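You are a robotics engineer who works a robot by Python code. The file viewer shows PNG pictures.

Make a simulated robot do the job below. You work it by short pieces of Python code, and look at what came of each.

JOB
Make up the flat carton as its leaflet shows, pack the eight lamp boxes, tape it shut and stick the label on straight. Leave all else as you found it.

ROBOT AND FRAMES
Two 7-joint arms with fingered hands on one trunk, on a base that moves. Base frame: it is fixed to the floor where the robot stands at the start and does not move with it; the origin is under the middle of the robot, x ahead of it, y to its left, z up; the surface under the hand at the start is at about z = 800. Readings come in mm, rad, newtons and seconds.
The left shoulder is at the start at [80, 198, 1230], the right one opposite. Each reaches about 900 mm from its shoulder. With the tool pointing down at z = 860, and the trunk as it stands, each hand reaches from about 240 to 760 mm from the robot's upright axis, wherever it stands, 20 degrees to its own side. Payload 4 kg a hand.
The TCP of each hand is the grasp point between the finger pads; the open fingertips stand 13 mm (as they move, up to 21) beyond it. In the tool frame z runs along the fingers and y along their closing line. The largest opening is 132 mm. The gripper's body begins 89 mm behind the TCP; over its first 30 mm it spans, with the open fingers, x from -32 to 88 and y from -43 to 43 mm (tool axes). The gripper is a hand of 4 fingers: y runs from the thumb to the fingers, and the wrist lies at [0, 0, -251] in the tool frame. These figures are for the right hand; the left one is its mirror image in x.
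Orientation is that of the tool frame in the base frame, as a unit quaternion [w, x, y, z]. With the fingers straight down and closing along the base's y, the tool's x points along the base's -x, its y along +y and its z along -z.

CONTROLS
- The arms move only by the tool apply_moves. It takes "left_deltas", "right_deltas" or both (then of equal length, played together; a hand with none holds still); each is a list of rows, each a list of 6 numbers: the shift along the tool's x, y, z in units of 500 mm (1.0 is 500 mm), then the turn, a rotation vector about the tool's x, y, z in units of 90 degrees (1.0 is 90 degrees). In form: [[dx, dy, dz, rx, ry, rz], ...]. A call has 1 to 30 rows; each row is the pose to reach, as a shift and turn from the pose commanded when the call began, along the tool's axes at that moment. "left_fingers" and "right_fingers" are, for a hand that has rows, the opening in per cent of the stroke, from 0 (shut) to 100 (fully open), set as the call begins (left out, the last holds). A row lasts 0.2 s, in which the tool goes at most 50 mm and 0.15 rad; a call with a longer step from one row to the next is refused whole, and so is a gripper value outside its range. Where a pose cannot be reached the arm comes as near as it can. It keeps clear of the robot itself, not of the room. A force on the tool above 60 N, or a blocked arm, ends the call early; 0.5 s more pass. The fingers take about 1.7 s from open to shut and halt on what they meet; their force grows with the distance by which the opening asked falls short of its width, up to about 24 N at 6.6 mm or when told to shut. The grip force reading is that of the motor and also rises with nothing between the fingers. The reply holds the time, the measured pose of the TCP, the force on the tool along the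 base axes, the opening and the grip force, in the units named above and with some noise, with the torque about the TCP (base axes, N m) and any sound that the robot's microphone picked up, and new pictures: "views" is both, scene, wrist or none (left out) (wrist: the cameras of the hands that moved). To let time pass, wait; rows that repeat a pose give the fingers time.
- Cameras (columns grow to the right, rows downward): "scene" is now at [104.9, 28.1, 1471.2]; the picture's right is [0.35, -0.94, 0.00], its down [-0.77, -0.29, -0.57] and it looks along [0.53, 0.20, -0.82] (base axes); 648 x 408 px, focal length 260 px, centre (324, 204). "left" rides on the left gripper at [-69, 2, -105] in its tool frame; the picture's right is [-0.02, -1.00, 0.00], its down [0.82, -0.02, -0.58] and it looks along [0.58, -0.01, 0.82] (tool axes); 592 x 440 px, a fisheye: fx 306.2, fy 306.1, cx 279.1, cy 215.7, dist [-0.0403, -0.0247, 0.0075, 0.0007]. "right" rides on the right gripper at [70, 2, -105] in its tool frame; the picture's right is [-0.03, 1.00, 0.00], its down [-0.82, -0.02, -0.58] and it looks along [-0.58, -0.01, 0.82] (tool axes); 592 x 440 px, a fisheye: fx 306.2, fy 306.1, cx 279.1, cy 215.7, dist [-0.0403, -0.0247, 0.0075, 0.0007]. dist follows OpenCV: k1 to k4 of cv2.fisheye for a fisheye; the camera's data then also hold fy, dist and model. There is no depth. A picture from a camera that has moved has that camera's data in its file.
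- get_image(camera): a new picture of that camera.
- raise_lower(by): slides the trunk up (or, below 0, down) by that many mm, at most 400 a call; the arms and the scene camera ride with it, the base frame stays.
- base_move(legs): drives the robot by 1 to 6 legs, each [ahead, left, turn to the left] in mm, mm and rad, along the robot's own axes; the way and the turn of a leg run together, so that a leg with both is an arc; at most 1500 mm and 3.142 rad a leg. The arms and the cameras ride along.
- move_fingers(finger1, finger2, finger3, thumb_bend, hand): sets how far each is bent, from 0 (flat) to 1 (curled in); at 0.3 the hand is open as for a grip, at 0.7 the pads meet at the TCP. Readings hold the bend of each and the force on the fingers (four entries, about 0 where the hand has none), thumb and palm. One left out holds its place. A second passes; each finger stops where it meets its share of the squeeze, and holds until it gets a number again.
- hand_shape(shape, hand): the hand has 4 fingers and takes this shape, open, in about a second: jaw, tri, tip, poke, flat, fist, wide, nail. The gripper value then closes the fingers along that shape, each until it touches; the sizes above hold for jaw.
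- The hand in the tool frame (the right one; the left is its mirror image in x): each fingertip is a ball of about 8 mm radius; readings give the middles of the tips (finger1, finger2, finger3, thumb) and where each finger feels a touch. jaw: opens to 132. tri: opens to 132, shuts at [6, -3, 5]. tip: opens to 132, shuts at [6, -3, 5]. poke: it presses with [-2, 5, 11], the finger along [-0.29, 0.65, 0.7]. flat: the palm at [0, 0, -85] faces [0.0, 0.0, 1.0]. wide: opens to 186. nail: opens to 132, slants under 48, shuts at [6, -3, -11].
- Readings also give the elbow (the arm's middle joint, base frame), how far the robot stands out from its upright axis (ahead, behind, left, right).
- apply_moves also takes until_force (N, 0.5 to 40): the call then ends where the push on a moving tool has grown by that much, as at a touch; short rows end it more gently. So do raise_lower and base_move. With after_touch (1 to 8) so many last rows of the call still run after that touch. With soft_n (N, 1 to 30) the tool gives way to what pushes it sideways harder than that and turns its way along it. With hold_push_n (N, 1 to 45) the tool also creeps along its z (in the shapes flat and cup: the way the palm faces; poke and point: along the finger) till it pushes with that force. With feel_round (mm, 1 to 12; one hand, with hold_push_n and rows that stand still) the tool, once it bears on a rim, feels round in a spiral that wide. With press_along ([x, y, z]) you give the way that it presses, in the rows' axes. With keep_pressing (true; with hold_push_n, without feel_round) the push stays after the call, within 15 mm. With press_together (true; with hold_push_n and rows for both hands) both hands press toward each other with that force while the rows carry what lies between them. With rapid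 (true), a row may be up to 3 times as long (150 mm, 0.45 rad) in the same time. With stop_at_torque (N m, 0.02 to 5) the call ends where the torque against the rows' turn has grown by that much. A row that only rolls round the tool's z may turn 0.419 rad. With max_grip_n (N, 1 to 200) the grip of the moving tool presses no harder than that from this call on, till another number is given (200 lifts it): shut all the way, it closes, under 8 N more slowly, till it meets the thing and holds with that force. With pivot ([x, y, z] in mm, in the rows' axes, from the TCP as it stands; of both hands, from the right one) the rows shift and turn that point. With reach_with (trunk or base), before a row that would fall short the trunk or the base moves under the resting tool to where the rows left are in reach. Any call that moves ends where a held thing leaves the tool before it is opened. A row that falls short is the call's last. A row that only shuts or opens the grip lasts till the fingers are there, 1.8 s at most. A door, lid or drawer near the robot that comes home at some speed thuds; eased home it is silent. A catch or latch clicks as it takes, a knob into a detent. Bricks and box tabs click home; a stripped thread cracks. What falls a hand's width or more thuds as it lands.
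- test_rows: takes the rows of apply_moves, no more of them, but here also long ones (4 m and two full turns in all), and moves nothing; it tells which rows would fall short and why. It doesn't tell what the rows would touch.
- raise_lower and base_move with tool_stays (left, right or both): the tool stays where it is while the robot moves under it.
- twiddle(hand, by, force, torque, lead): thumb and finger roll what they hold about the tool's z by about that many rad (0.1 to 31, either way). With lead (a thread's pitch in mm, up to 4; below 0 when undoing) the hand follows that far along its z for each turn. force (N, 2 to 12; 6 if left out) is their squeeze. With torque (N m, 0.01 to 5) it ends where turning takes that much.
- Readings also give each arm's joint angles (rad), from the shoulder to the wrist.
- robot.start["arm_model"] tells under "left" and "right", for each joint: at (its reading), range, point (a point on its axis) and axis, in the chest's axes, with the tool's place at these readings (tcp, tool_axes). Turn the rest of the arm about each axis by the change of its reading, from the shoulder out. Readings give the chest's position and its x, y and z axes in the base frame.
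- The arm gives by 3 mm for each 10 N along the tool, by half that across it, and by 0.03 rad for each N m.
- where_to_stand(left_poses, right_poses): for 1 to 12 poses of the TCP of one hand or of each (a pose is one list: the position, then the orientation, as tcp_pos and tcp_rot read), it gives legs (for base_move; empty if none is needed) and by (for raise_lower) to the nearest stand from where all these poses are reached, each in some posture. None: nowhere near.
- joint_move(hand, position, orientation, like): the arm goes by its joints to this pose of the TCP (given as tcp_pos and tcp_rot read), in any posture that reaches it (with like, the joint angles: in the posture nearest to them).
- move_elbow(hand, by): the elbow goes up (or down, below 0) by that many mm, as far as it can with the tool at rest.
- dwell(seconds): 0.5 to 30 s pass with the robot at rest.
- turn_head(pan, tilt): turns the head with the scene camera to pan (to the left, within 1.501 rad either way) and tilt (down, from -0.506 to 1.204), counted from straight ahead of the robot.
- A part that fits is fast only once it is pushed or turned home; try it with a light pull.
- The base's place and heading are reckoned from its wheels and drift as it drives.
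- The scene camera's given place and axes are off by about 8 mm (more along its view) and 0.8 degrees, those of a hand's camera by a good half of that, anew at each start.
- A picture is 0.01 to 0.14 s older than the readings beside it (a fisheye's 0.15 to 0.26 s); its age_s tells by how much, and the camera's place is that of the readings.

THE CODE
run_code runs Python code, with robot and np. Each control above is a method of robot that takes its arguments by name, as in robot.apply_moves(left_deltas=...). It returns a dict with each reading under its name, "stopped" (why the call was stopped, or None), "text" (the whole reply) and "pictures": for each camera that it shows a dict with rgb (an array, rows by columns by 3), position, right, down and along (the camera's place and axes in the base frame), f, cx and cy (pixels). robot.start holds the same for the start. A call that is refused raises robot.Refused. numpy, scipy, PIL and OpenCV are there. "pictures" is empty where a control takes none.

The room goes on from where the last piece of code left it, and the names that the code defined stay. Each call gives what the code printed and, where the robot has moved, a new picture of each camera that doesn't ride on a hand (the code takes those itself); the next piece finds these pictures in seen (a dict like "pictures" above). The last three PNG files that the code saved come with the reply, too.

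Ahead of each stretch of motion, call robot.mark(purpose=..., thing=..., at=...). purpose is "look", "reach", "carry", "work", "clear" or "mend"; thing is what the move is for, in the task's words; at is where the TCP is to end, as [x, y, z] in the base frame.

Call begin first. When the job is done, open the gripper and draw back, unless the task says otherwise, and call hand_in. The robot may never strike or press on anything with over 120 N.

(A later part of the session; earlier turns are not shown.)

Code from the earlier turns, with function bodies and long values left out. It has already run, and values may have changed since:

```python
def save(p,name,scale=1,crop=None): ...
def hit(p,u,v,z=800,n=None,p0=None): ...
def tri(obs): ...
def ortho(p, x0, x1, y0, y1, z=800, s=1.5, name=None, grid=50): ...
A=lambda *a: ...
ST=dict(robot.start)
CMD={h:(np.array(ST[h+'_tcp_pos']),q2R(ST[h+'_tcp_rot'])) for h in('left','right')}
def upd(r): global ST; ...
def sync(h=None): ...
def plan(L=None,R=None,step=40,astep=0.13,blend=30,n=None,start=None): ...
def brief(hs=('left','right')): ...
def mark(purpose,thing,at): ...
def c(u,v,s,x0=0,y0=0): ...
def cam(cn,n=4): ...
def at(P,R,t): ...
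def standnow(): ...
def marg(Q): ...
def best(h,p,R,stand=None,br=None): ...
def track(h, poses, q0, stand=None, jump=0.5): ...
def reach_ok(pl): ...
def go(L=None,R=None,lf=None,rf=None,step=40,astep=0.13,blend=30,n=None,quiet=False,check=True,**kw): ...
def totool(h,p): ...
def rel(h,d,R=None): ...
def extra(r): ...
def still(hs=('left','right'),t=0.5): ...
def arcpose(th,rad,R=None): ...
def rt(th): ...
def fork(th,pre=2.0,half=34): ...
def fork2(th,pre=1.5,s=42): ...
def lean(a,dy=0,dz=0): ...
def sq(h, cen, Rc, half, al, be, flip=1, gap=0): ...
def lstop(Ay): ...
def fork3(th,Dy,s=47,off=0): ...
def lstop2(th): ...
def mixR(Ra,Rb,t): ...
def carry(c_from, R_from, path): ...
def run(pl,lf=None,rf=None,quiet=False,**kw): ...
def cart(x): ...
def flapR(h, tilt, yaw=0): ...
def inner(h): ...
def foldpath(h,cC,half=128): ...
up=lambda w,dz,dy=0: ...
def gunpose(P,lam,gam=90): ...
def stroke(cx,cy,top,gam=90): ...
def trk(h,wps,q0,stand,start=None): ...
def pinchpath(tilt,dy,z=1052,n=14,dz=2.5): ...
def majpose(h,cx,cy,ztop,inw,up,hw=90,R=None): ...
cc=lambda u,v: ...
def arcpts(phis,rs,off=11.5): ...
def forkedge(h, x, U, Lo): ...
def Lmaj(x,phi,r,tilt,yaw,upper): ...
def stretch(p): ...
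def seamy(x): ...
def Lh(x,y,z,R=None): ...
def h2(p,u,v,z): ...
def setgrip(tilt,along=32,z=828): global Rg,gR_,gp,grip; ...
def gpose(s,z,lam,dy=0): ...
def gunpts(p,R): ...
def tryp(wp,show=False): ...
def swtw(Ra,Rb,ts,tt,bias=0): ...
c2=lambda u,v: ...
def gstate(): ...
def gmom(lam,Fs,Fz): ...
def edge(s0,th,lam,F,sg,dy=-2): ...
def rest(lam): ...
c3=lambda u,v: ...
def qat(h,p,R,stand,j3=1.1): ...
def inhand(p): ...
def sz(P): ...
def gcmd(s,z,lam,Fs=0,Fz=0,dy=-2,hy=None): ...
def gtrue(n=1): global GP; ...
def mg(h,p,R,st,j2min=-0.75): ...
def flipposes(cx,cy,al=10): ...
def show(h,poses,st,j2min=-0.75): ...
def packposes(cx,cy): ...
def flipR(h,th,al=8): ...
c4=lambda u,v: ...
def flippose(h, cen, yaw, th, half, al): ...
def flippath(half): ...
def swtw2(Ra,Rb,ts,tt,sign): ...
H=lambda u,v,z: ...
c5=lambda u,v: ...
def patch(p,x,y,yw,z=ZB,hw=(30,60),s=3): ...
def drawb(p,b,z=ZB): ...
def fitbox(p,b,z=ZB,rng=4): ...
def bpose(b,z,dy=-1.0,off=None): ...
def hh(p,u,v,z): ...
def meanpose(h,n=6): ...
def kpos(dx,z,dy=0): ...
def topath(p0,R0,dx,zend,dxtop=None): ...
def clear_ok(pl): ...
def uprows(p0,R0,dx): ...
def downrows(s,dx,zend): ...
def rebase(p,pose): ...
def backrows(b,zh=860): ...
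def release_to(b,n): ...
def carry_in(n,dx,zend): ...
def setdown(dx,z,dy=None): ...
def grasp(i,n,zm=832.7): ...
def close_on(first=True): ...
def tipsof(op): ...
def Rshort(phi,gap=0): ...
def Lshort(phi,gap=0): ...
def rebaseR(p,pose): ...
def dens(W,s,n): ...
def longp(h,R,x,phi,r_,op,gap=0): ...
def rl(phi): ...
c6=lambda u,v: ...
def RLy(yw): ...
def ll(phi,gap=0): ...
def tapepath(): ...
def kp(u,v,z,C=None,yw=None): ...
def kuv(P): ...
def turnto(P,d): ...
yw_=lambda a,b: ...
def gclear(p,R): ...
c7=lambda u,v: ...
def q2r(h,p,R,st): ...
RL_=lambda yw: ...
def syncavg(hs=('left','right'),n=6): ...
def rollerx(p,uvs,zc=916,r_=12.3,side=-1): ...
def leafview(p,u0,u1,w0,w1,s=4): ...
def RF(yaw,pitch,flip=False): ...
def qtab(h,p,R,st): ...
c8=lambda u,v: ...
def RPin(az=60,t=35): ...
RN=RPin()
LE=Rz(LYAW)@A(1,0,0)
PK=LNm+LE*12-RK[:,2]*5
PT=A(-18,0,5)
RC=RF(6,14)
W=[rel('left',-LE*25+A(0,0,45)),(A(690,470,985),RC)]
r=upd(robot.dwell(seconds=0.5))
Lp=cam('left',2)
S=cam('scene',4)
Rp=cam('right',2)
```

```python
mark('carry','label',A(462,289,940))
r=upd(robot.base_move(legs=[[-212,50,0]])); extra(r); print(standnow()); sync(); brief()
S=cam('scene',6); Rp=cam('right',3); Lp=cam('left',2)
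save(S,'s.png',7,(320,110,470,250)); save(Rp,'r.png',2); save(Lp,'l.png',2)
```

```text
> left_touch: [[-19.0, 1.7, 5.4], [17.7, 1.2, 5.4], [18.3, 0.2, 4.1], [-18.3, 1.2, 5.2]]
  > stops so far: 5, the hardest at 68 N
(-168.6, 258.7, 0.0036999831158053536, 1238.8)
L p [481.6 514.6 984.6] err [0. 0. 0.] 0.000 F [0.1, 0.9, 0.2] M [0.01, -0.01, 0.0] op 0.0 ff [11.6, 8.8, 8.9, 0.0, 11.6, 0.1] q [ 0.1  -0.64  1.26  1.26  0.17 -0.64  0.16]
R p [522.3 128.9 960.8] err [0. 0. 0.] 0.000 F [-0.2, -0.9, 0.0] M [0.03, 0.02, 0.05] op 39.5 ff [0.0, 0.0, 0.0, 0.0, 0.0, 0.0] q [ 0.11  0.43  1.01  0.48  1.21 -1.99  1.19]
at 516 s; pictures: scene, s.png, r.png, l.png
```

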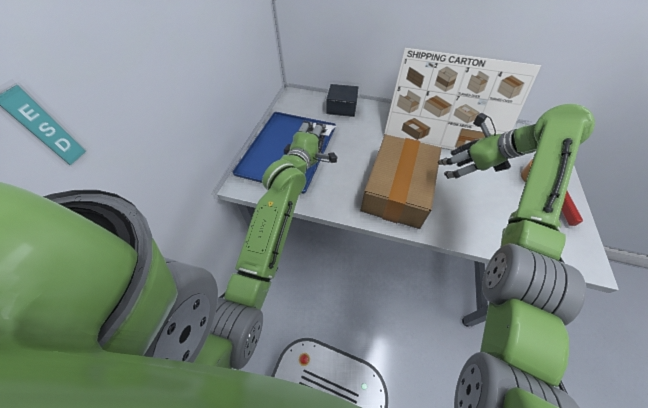

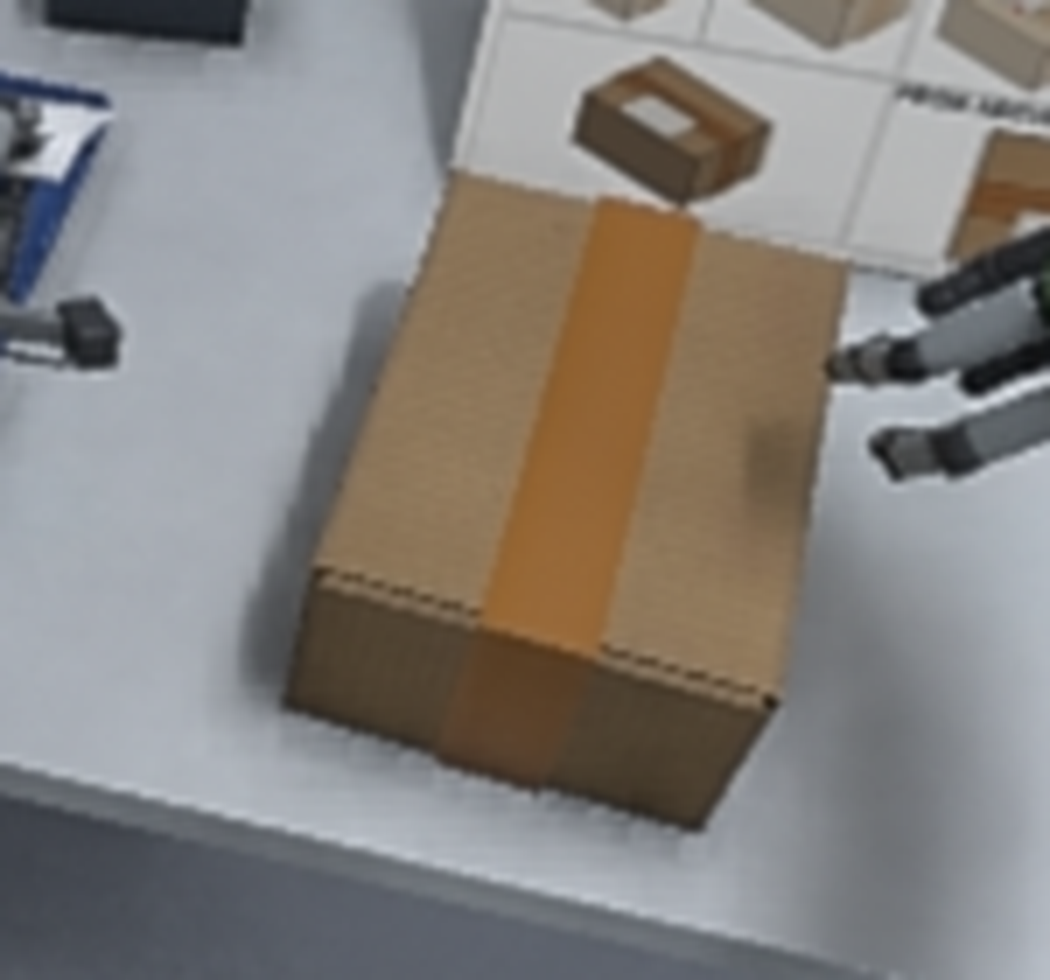

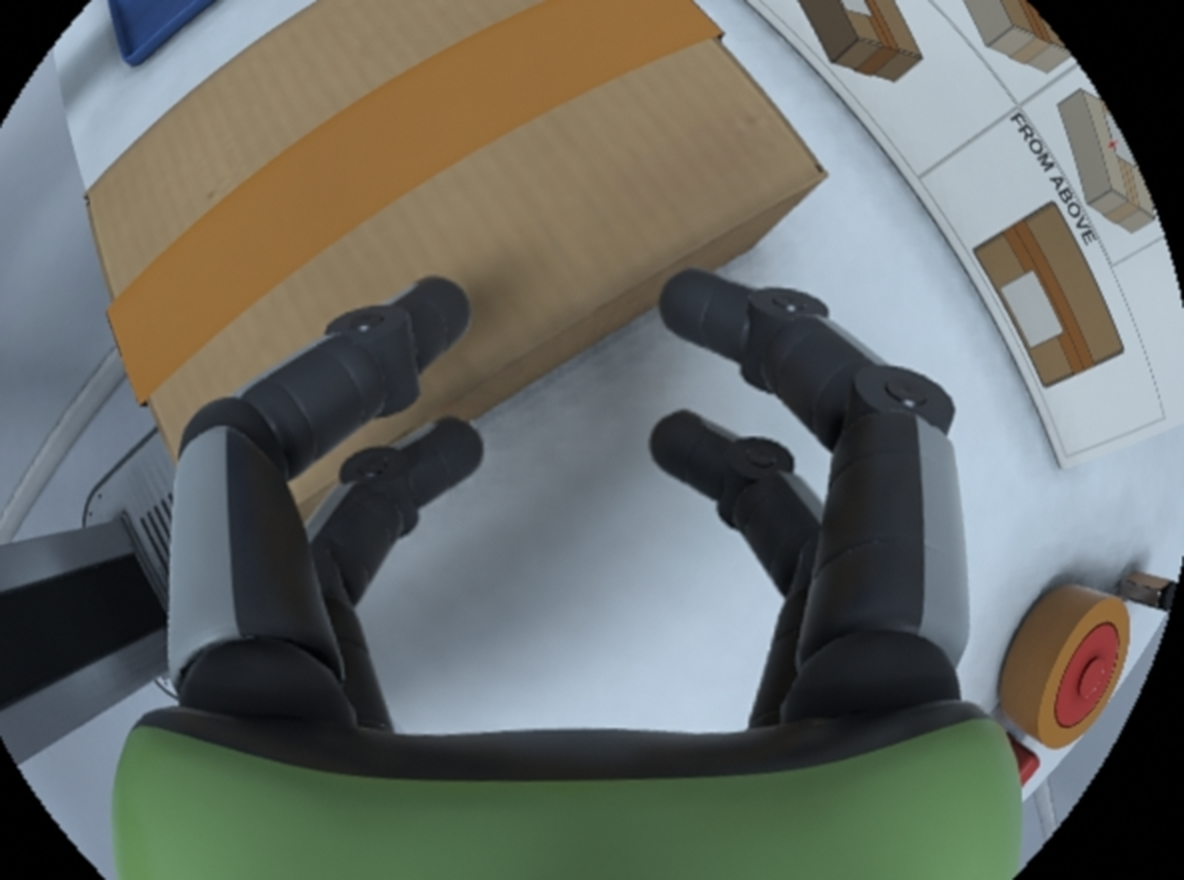

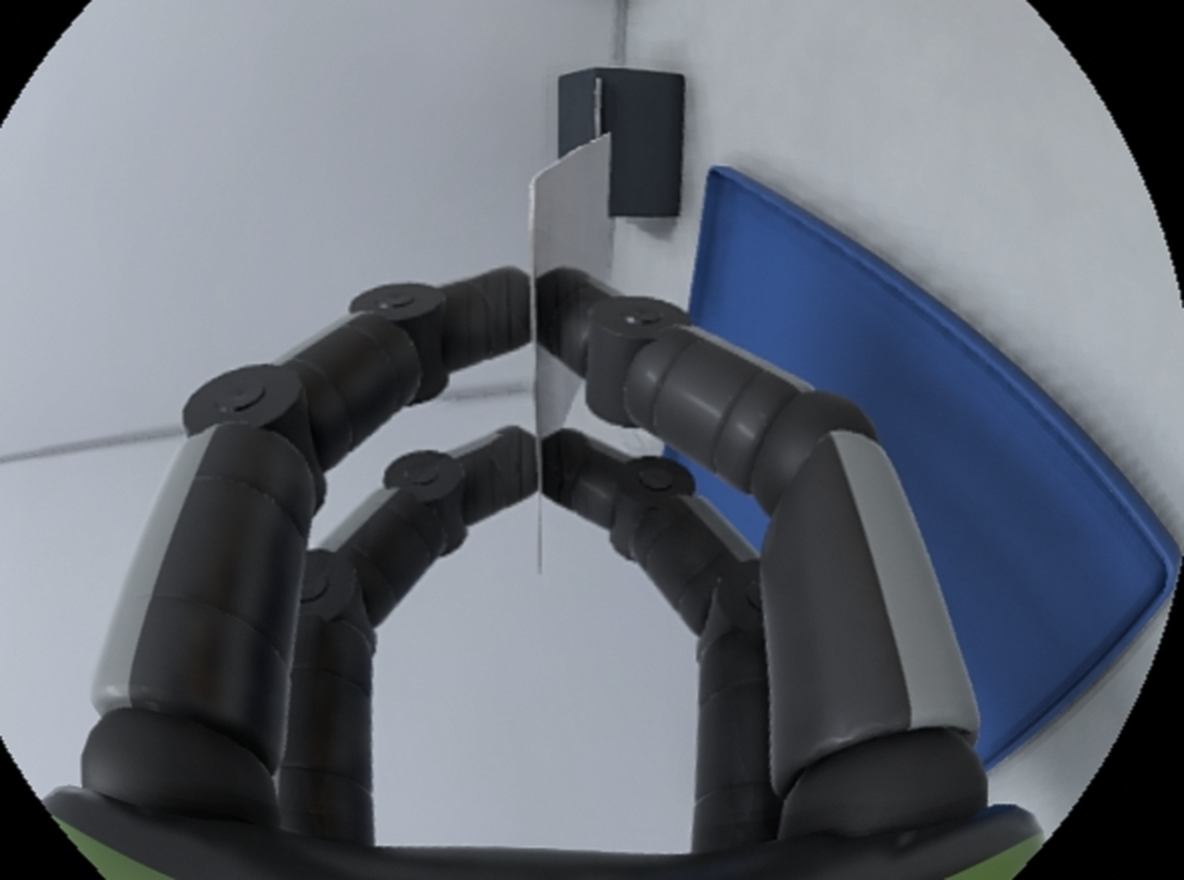

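```python
c9=lambda u,v: c(u,v,7,320,110)
KP={nm:hit(S,*c9(*uv),z=z) for nm,uv,z in [('NL',(313,568),903),('NR',(781,703),903),('FR',(849,263),904),('FL',(454,170),904)]}
for k,v in KP.items(): print(k,v.round(1))
print(yw_(KP['NL'],KP['FL']),yw_(KP['NR'],KP['FR']))
for nm,uv in [('NL',(85,196)),('FR',(828,175)),('tapeNL',(108,313)),('tapeNR',(141,404)),('tapeFR',(722,35)),('tapeL',(400,78)),('tapeL',(545,2)),('tapeR',(450,167)),('Ledge',(200,83)),('Ledge',(315,2))]: print(nm,hh(Rp,*uv,904).round(1))
Lt=rebase(Lp,(A(0,0,0),np.eye(3)))
for uv in [(533,180),(560,158),(585,144),(610,132)]: print(hit(Lt,*c(*uv,2),n=A(1,0,0),p0=A(-36.3,0,0)).round(1))
for uv in [(539,573),(541,450),(565,420),(583,380)]: print(hit(Lt,*c(*uv,2),n=A(1,0,0),p0=A(40.5,0,0)).round(1))
```

```text
NL [387.7 334.  903. ]
NR [389.  148.3 903. ]
FR [645.5 152.7 904. ]
FL [643.1 336.9 904. ]
0.6533245190539624 0.9840916099167606
NL [388.6 325.7 904. ]
FR [645.7 147.7 904. ]
tapeNL [384.9 258.4 904. ]
tapeNR [385.5 213.4 904. ]
tapeFR [647.9 215.7 904. ]
tapeL [534.8 260.5 904. ]
tapeL [597.9 262.4 904. ]
tapeR [531.9 214.8 904. ]
Ledge [463.8 328.6 904. ]
Ledge [524.  328.8 904. ]
[-36.3   3.   23.3]
[-36.3  -2.4  51.3]
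[-36.3  -9.6  77.7]
[-36.3 -19.3 110.2]
[ 40.5   0.1 -11.2]
[40.5  0.8 33.8]
[40.5 -5.9 48.7]
[ 40.5 -12.   72.2]
at 516 s; pictures: none, as the robot has not moved
```

```python
RC=RF(0.7,17); PH=A(476,287,969)
WL=[(A(478,380,985),mixR(CMD['left'][1],RC,.6)),(PH,RC)]
WR=[(at(A(552,222,958),RN,PT),RN)]
pl=plan(L=WL,R=WR,step=28,blend=40)
print(qtab('left',PH,RC,standnow()))
mark('carry','label',A(472,287,940))
if reach_ok(pl): r=run(pl,rf=4)
r=upd(robot.dwell(seconds=0.5))
S=cam('scene',6); Rp=cam('right',3); Lp=cam('left',2)
save(S,'s.png',7,(320,110,470,250)); save(Rp,'r.png',2); save(Lp,'l.png',2)
```

```text
[[-0.49 -0.62  1.6   0.72 -0.65 -0.76  1.09]
 [-0.49 -0.47  1.23  1.08 -0.5  -0.88  0.96]
 [-0.49 -0.3   0.9   1.37 -0.4  -0.98  0.89]
 [-0.49  0.09  0.15  1.87 -0.28 -1.13  0.83]]
  > left_touch: [[-19.2, 1.6, 4.0], [18.4, -0.3, 4.0], [18.9, 0.1, 3.5], [-17.9, 1.4, 4.6]]
  > stops so far: 5, the hardest at 68 N
L p [476.3 288.8 969.6] err [0.3 1.8 0.6] 0.004 F [-1.2, 0.9, -0.3] M [-0.02, 0.0, 0.01] op 0.0 ff [12.0, 8.5, 8.4, 0.0, 11.6, 0.0] q [-0.49 -0.44  1.15  1.18 -0.47 -0.92  0.94]
R p [558.7 232.  970.9] err [ 0.8 -0.3 -1.5] 0.003 F [-0.4, 0.7, 0.1] M [0.01, 0.0, -0.01] op 5.1 ff [0.0, 0.0, 0.1, 0.0, 0.1, 0.1] q [-0.08  0.65  0.83  0.4   1.06 -1.81  1.23]
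at 519 s; pictures: scene, s.png, r.png, l.png
```

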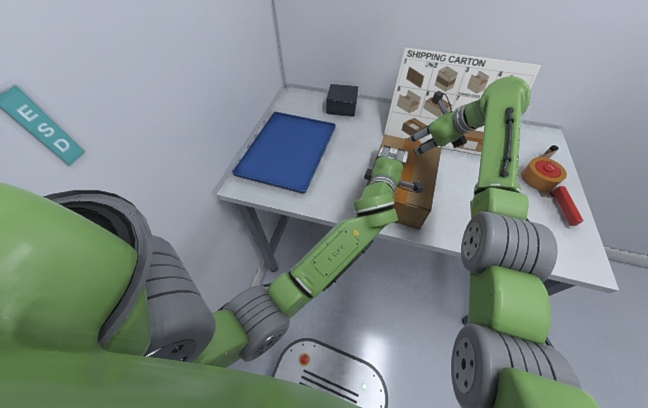

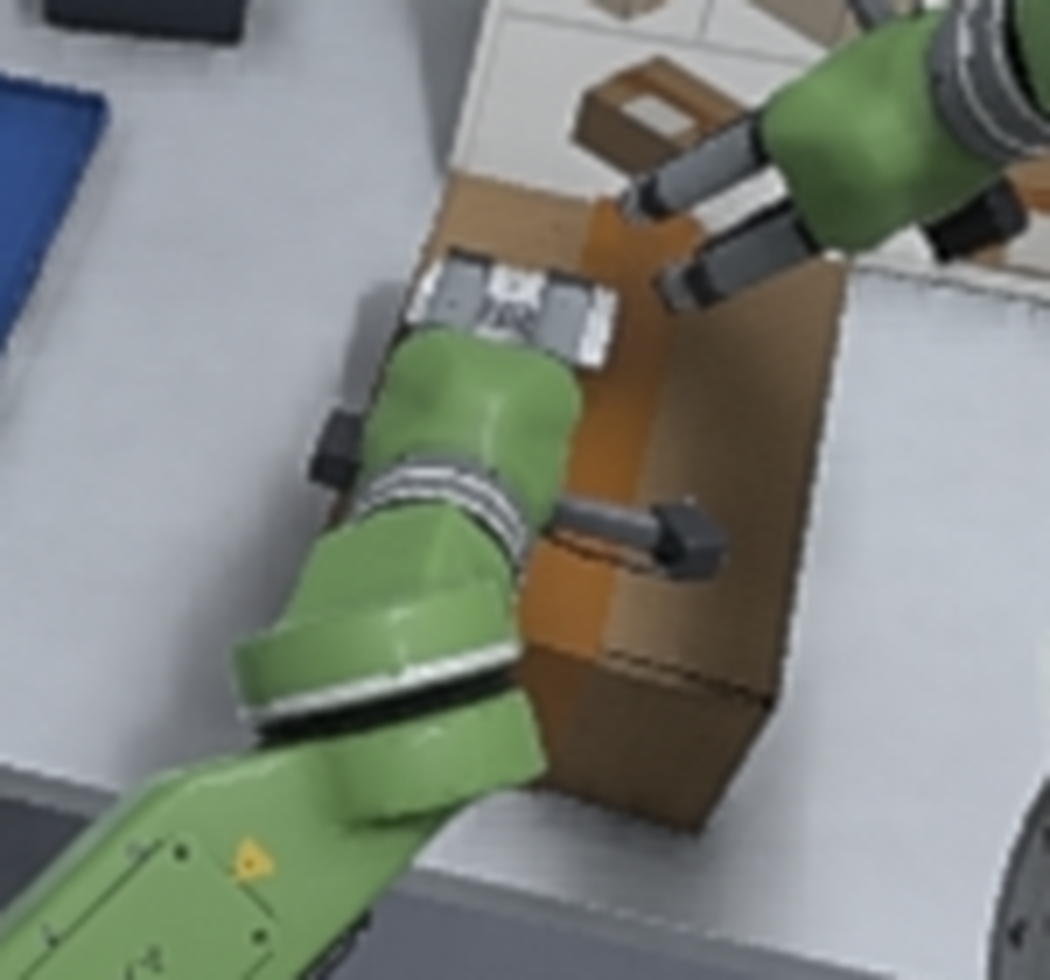

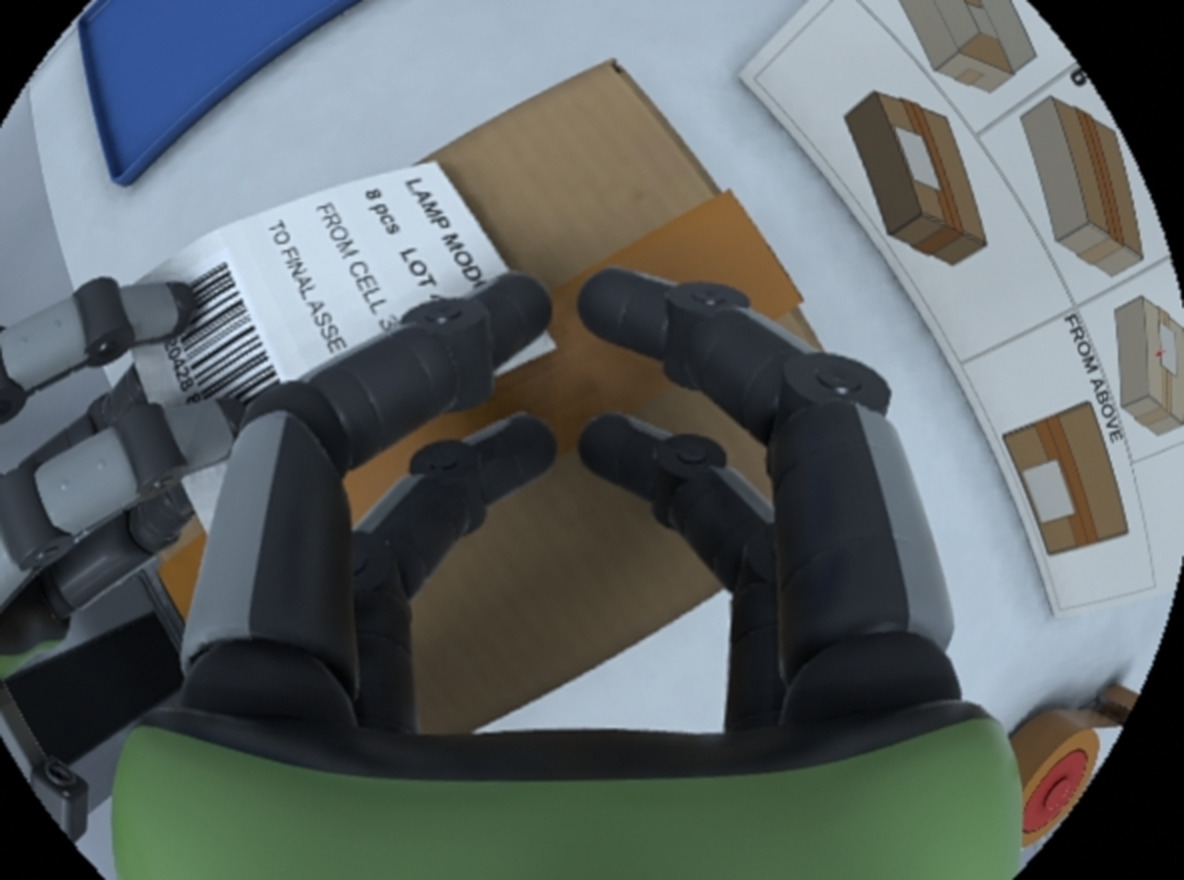

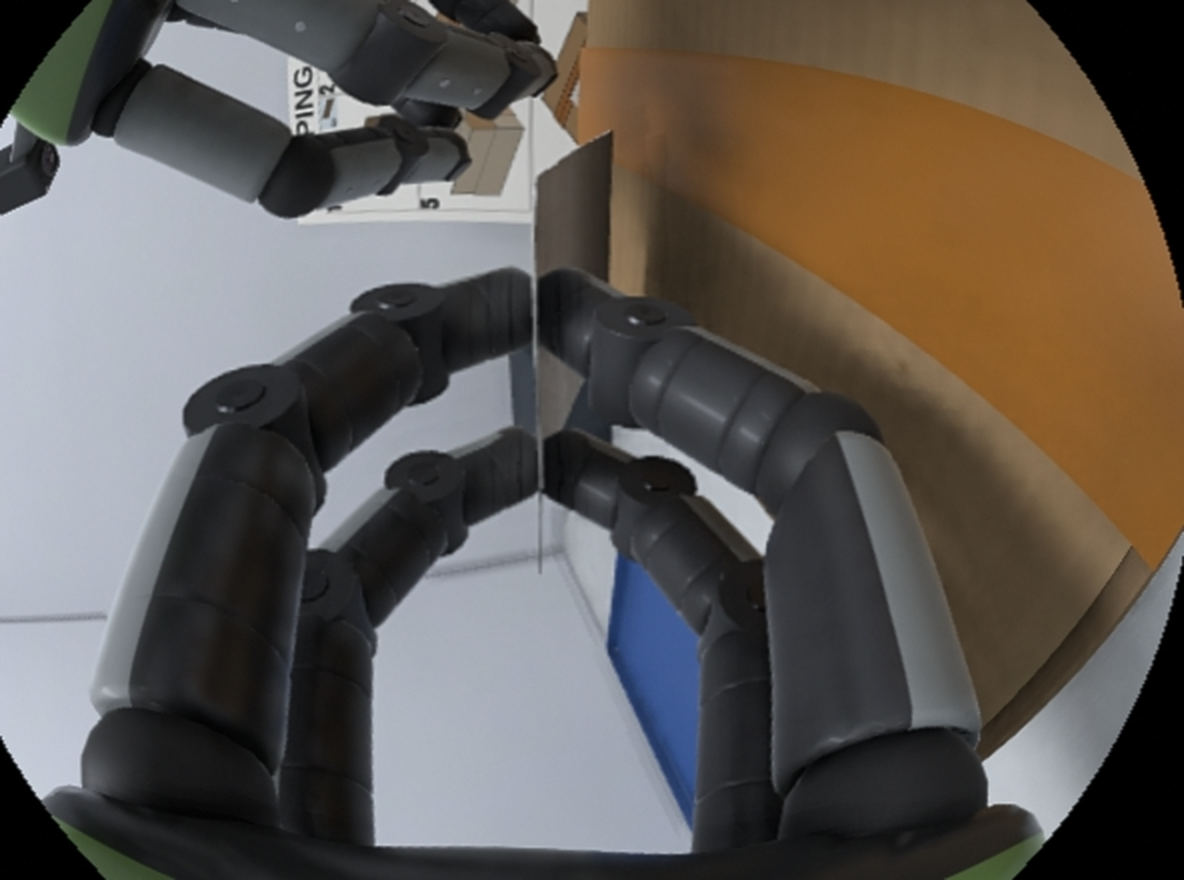

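```python
Rq=rebaseR(Rp,CMD['right']); Lq=rebase(Lp,CMD['left'])
X,e=tri([(Rq,*c(555,346,2)),(Lq,*c(612,130,2))]); print('FR tri',X.round(1),e)
for zz in (917,920,923):
    a,b=hh(Rq,438,161,zz),hh(Rq,555,346,zz); print(zz,a.round(1),b.round(1),'w',np.linalg.norm(a-b).round(1),'yaw',(yw_(b,a)-90).round(2))
ce=[hh(Rq,*uv,904) for uv in [(418,161),(520,103),(614,59)]]; print('left edge',np.round(ce,1),yw_(ce[0],ce[2]))
re=[hh(Rq,*uv,904) for uv in [(472,731),(600,662),(729,589)]]; print('right edge',np.round(re,1),yw_(re[0],re[2]))
te=[hh(Rq,*uv,904) for uv in [(560,288),(731,190),(803,301)]]; print('tape',np.round(te,1),yw_(te[0],te[1]),yw_(te[2],te[1])-90)
tl=[hh(Lq,*uv,904) for uv in [(1150,570),(980,410),(800,268),(620,165)]]; print('tape left edge (Lcam)',np.round(tl,1),yw_(tl[0],tl[3]))
tr=[hh(Lq,*uv,904) for uv in [(1140,183),(1000,120),(800,68),(582,48)]]; print('tape right edge (Lcam)',np.round(tr,1),yw_(tr[0],tr[3]))
P0,R0=CMD['left']
print('label right edge in left frame', (P0+R0@A(-36.3,-19.5,108)).round(1))
le=[]
for uv in [(438,161),(380,170),(320,190),(250,215),(180,250)]:
    # left edge of the label: intersect with its known profile
    best_=None
    for zt,yt in zip(np.linspace(-8,110,119),np.interp(np.linspace(-8,110,119),[-8,23,51,78,110],[0,1,-2.4,-9.6,-19.5])):
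        Pp=P0+R0@A(40.5,yt,zt); q=hh(Rq,*uv,Pp[2]); d=abs(q[0]-Pp[0])
        if best_ is None or d<best_[0]: best_=(d,q)
    le.append(best_[1])
print(np.round(le,1))
ortho(Rq,430,670,130,350,z=920,s=4,name='r.png',grid=20)
```

```text
FR tri [562.2 249.1 923.3] [array([-0.1, -0.1]), array([ 0. , -0.2])]
917 [562.6 325.5 917. ] [562.5 249.8 917. ] w 75.8 yaw -0.08
920 [562.5 324.  920. ] [562.3 249.4 920. ] w 74.6 yaw -0.08
923 [562.3 322.4 923. ] [562.2 249.  923. ] w 73.4 yaw -0.08
left edge [[557.2 337.  904. ]
 [600.5 337.4 904. ]
 [641.9 337.3 904. ]] 0.2268538443958476
right edge [[465.1 149.7 904. ]
 [520.  151.  904. ]
 [571.3 149.7 904. ]] 0.01580661156352202
tape [[574.8 267.3 904. ]
 [646.9 268.2 904. ]
 [646.8 221.1 904. ]] 0.6919567396129828 -0.14726764450486485
tape left edge (Lcam) [[381.1 266.7 904. ]
 [426.7 269.2 904. ]
 [485.8 268.3 904. ]
 [599.9 269.  904. ]] 0.5978938306052184
tape right edge (Lcam) [[409.1 218.7 904. ]
 [438.5 219.4 904. ]
 [496.1 220.3 904. ]
 [650.8 221.3 904. ]] 0.600315312285288
label right edge in left frame [574.  251.9 918.8]
[[562.1 320.2 927. ]
 [545.3 322.7 938.1]
 [527.9 322.4 949.1]
 [508.1 324.1 958.7]
 [486.4 325.7 966.4]]
at 519 s; pictures: r.png
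```

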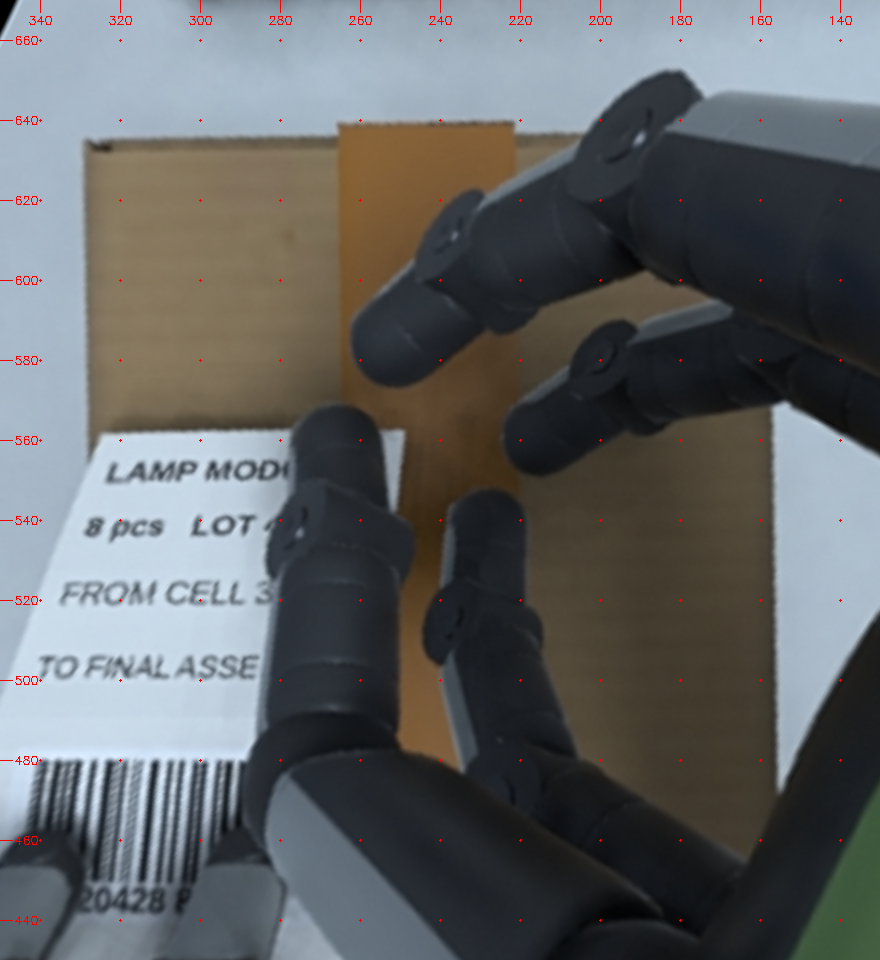

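```python
W=[(A(484.3,290.2,960),RF(0.95,17)),(A(484.5,290.3,951),RF(0.95,17)),(A(478.5,290.3,944),RF(0.95,19)),(A(474,290.2,939),RF(0.95,21))]
pl={'left':dens(W,CMD['left'],[2,2,2,2])}
mark('carry','label',W[-1][0])
if reach_ok(pl): r=run(pl)
Rp=cam('right',3); Lp=cam('left',2); Rq=rebaseR(Rp,CMD['right'])
ortho(Rq,430,670,130,350,z=905,s=4,name='r.png',grid=20); save(Lp,'l.png',2)
```

```text
> left_touch: [[-19.4, 1.7, 4.2], [18.1, 0.1, 3.5], [18.3, 0.8, 4.2], [-18.1, 1.2, 4.7]]
  > stops so far: 5, the hardest at 68 N
L p [473.2 288.  939.8] err [-0.8 -2.2  0.8] 0.003 F [0.4, -0.5, 0.1] M [-0.01, -0.02, -0.01] op 0.0 ff [12.1, 8.4, 8.3, 0.0, 11.6, 0.1] q [-0.49 -0.44  1.14  1.14 -0.42 -0.95  0.94]
at 521 s; pictures: scene, r.png, l.png
```

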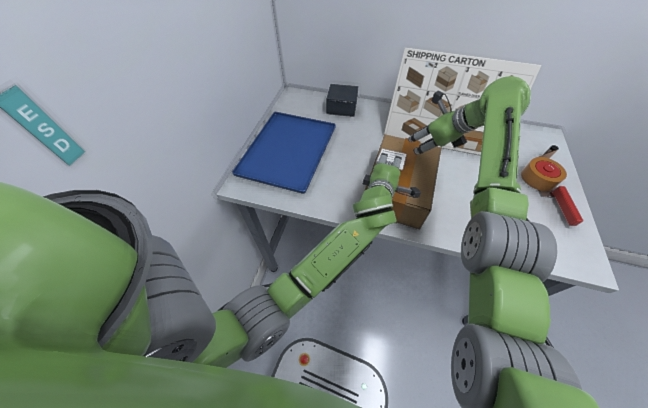

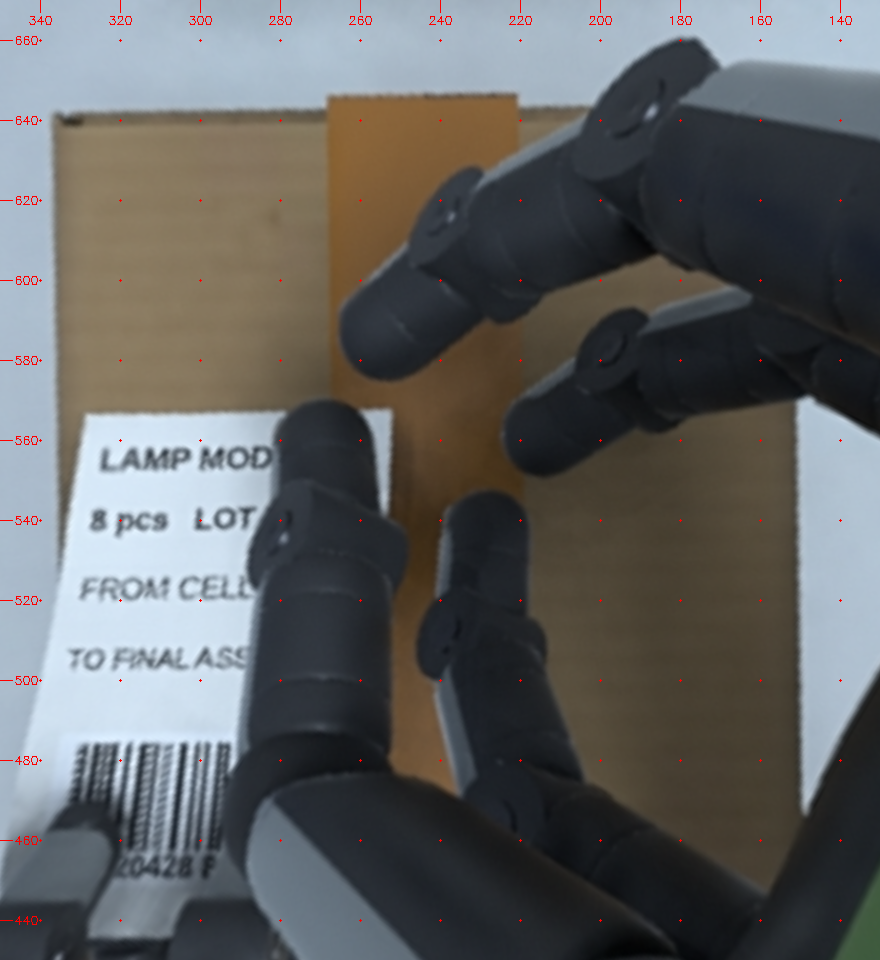

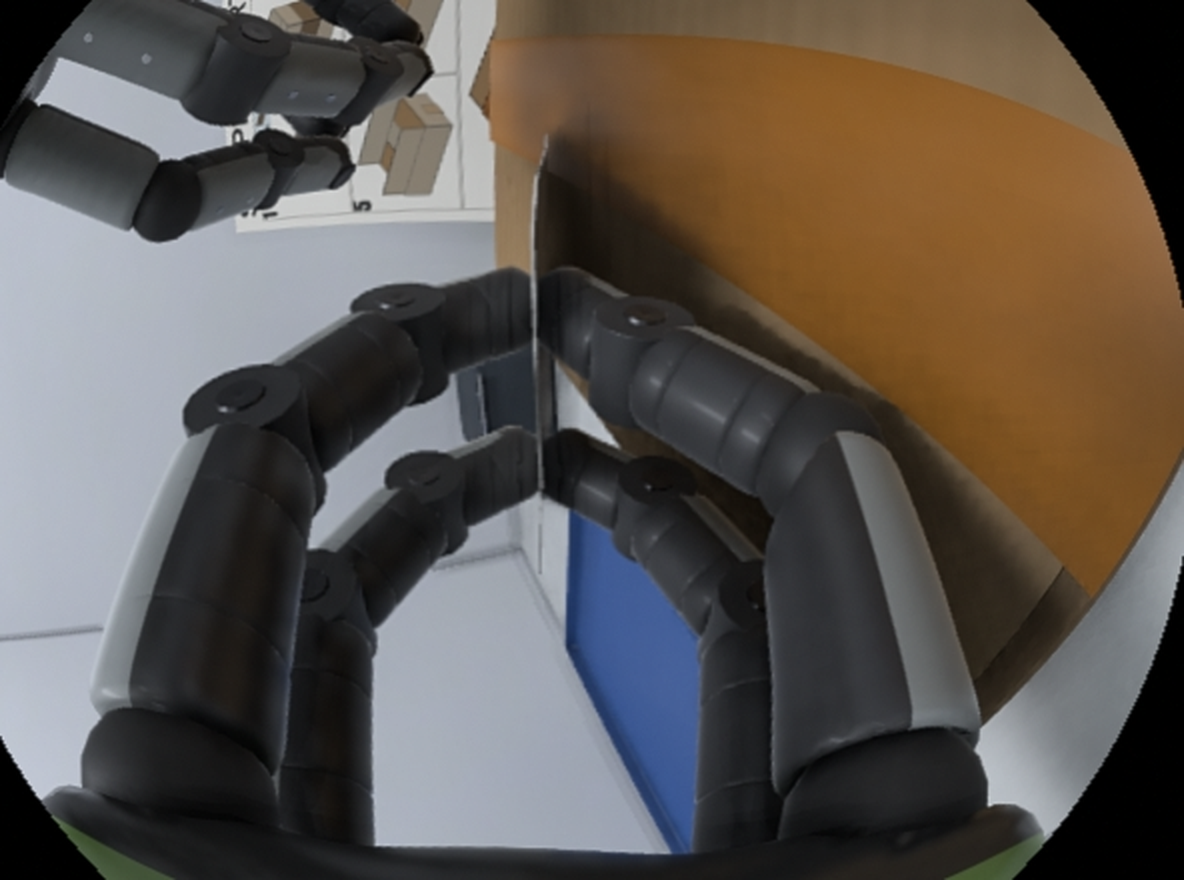

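```python
WR=[(at(A(566,268,942),RN,PT),RN),(at(A(568,285,926),RN,PT),RN),(at(A(568,285,915),RN,PT),RN),(at(A(568,285,910.5),RN,PT),RN)]
L1=rel('left',(4.5,0,0)); L2=rel('left',(5.2,0,0))
pl={'right':dens(WR,CMD['right'],[2,2,2,2]),'left':dens([L1,L1,L2],CMD['left'],[3,1,4])}
mark('work','label (press it on)',WR[-1][0])
if reach_ok(pl): r=run(pl)
Rp=cam('right',3); Lp=cam('left',2); Rq=rebaseR(Rp,(CMD['right'][0]+A(0,0,2),CMD['right'][1]))
ortho(Rq,430,670,150,370,z=905,s=4,name='r.png',grid=20); save(Lp,'l.png',2)
```

```text
> left_touch: [[-18.6, 0.6, 4.0], [17.8, 1.5, 4.9], [18.4, 0.1, 4.5], [-18.2, 0.5, 5.0]]
  > right_touch: [-, -, [-22.8, -8.5, 14.4], -]
  > stops so far: 5, the hardest at 68 N
R p [575.  295.  931.1] err [ 1.1 -0.3  6.2] 0.006 F [-2.2, 0.5, 6.9] M [-0.03, 0.11, 0.01] op 5.5 ff [0.1, 0.1, 7.0, 0.0, 0.0, 0.1] q [-0.18  0.79  0.59  0.35  0.94 -1.58  1.15]
L p [478.1 289.4 939.1] err [-1.1 -0.8  0.1] 0.002 F [1.9, -0.3, -2.4] M [0.05, 0.0, 0.0] op 0.0 ff [10.4, 9.2, 8.2, 0.0, 12.6, 0.0] q [-0.48 -0.42  1.14  1.12 -0.42 -0.94  0.94]
at 523 s; pictures: scene, r.png, l.png
```

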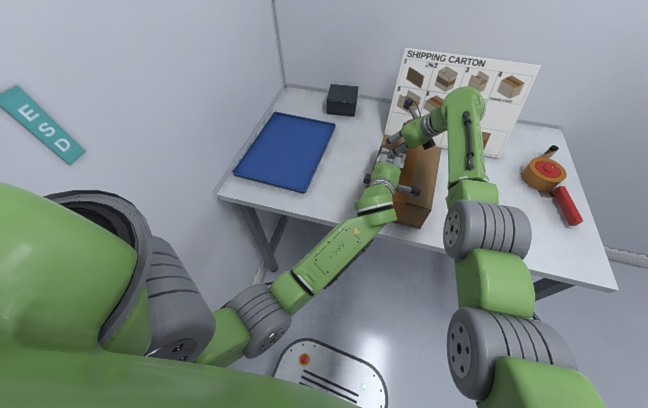

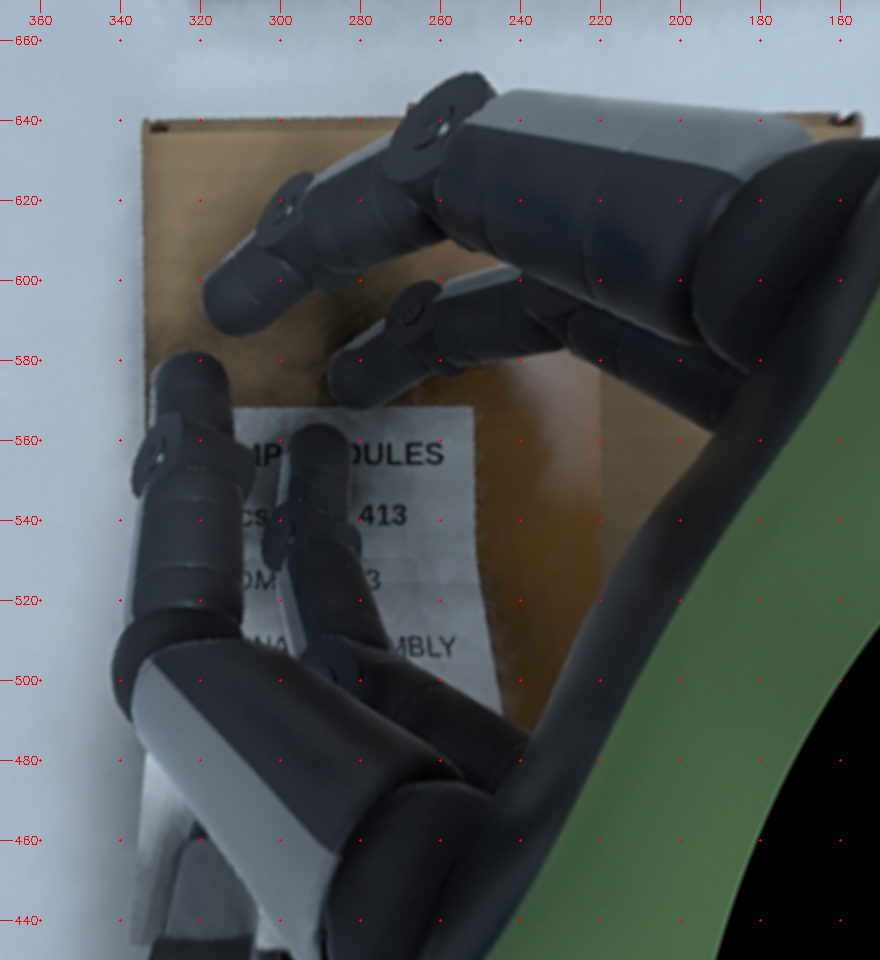

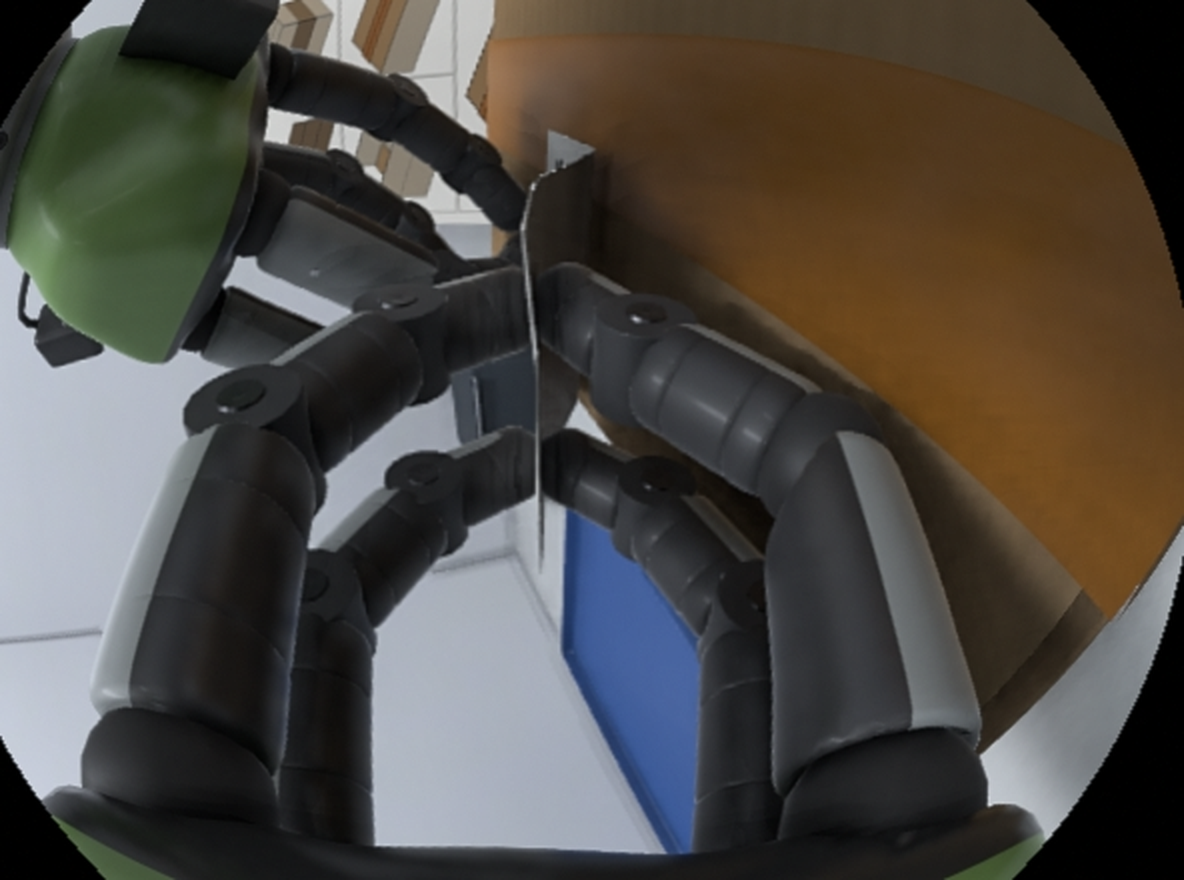

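```python
P0,R0=CMD['left']
W=[(P0+A(0,0,1.5),R0),(P0+A(-4,0,3),R0),(A(436,290,943),R0)]
pl={'left':dens(W,CMD['left'],[2,1,5])}
mark('clear','label',W[-1][0])
if reach_ok(pl): r=run(pl,lf=7)
brief(['right'])
Rp=cam('right',3); Lp=cam('left',2); Rq=rebaseR(Rp,(CMD['right'][0]+A(0,0,3),CMD['right'][1]))
ortho(Rq,400,670,150,370,z=905,s=4,name='r.png',grid=20); save(Lp,'l.png',2)
```

```text
> left_touch: [-, -, [21.1, -3.1, 4.8], [-18.4, -1.7, 3.8]]
  > right_touch: [-, [-23.2, 8.8, 14.0], [-23.3, -7.8, 15.2], -]
  > stops so far: 5, the hardest at 68 N
L p [435.4 289.4 944.5] err [-0.6 -0.6  1.5] 0.003 F [-0.1, 0.7, 0.2] M [-0.01, -0.02, 0.02] op 7.5 ff [0.0, 0.0, 0.5, 0.0, 0.7, 0.0] q [-0.54 -0.57  1.18  1.27 -0.44 -1.    0.99]
R p [575.3 294.5 930.7] err [ 1.4 -0.8  5.8] 0.008 F [0.2, -0.7, 5.6] M [-0.08, 0.05, 0.02] op 5.2 ff [0.0, 3.6, 2.5, 0.0, 0.0, 0.0] q [-0.18  0.79  0.59  0.35  0.93 -1.57  1.15]
at 526 s; pictures: scene, r.png, l.png
```

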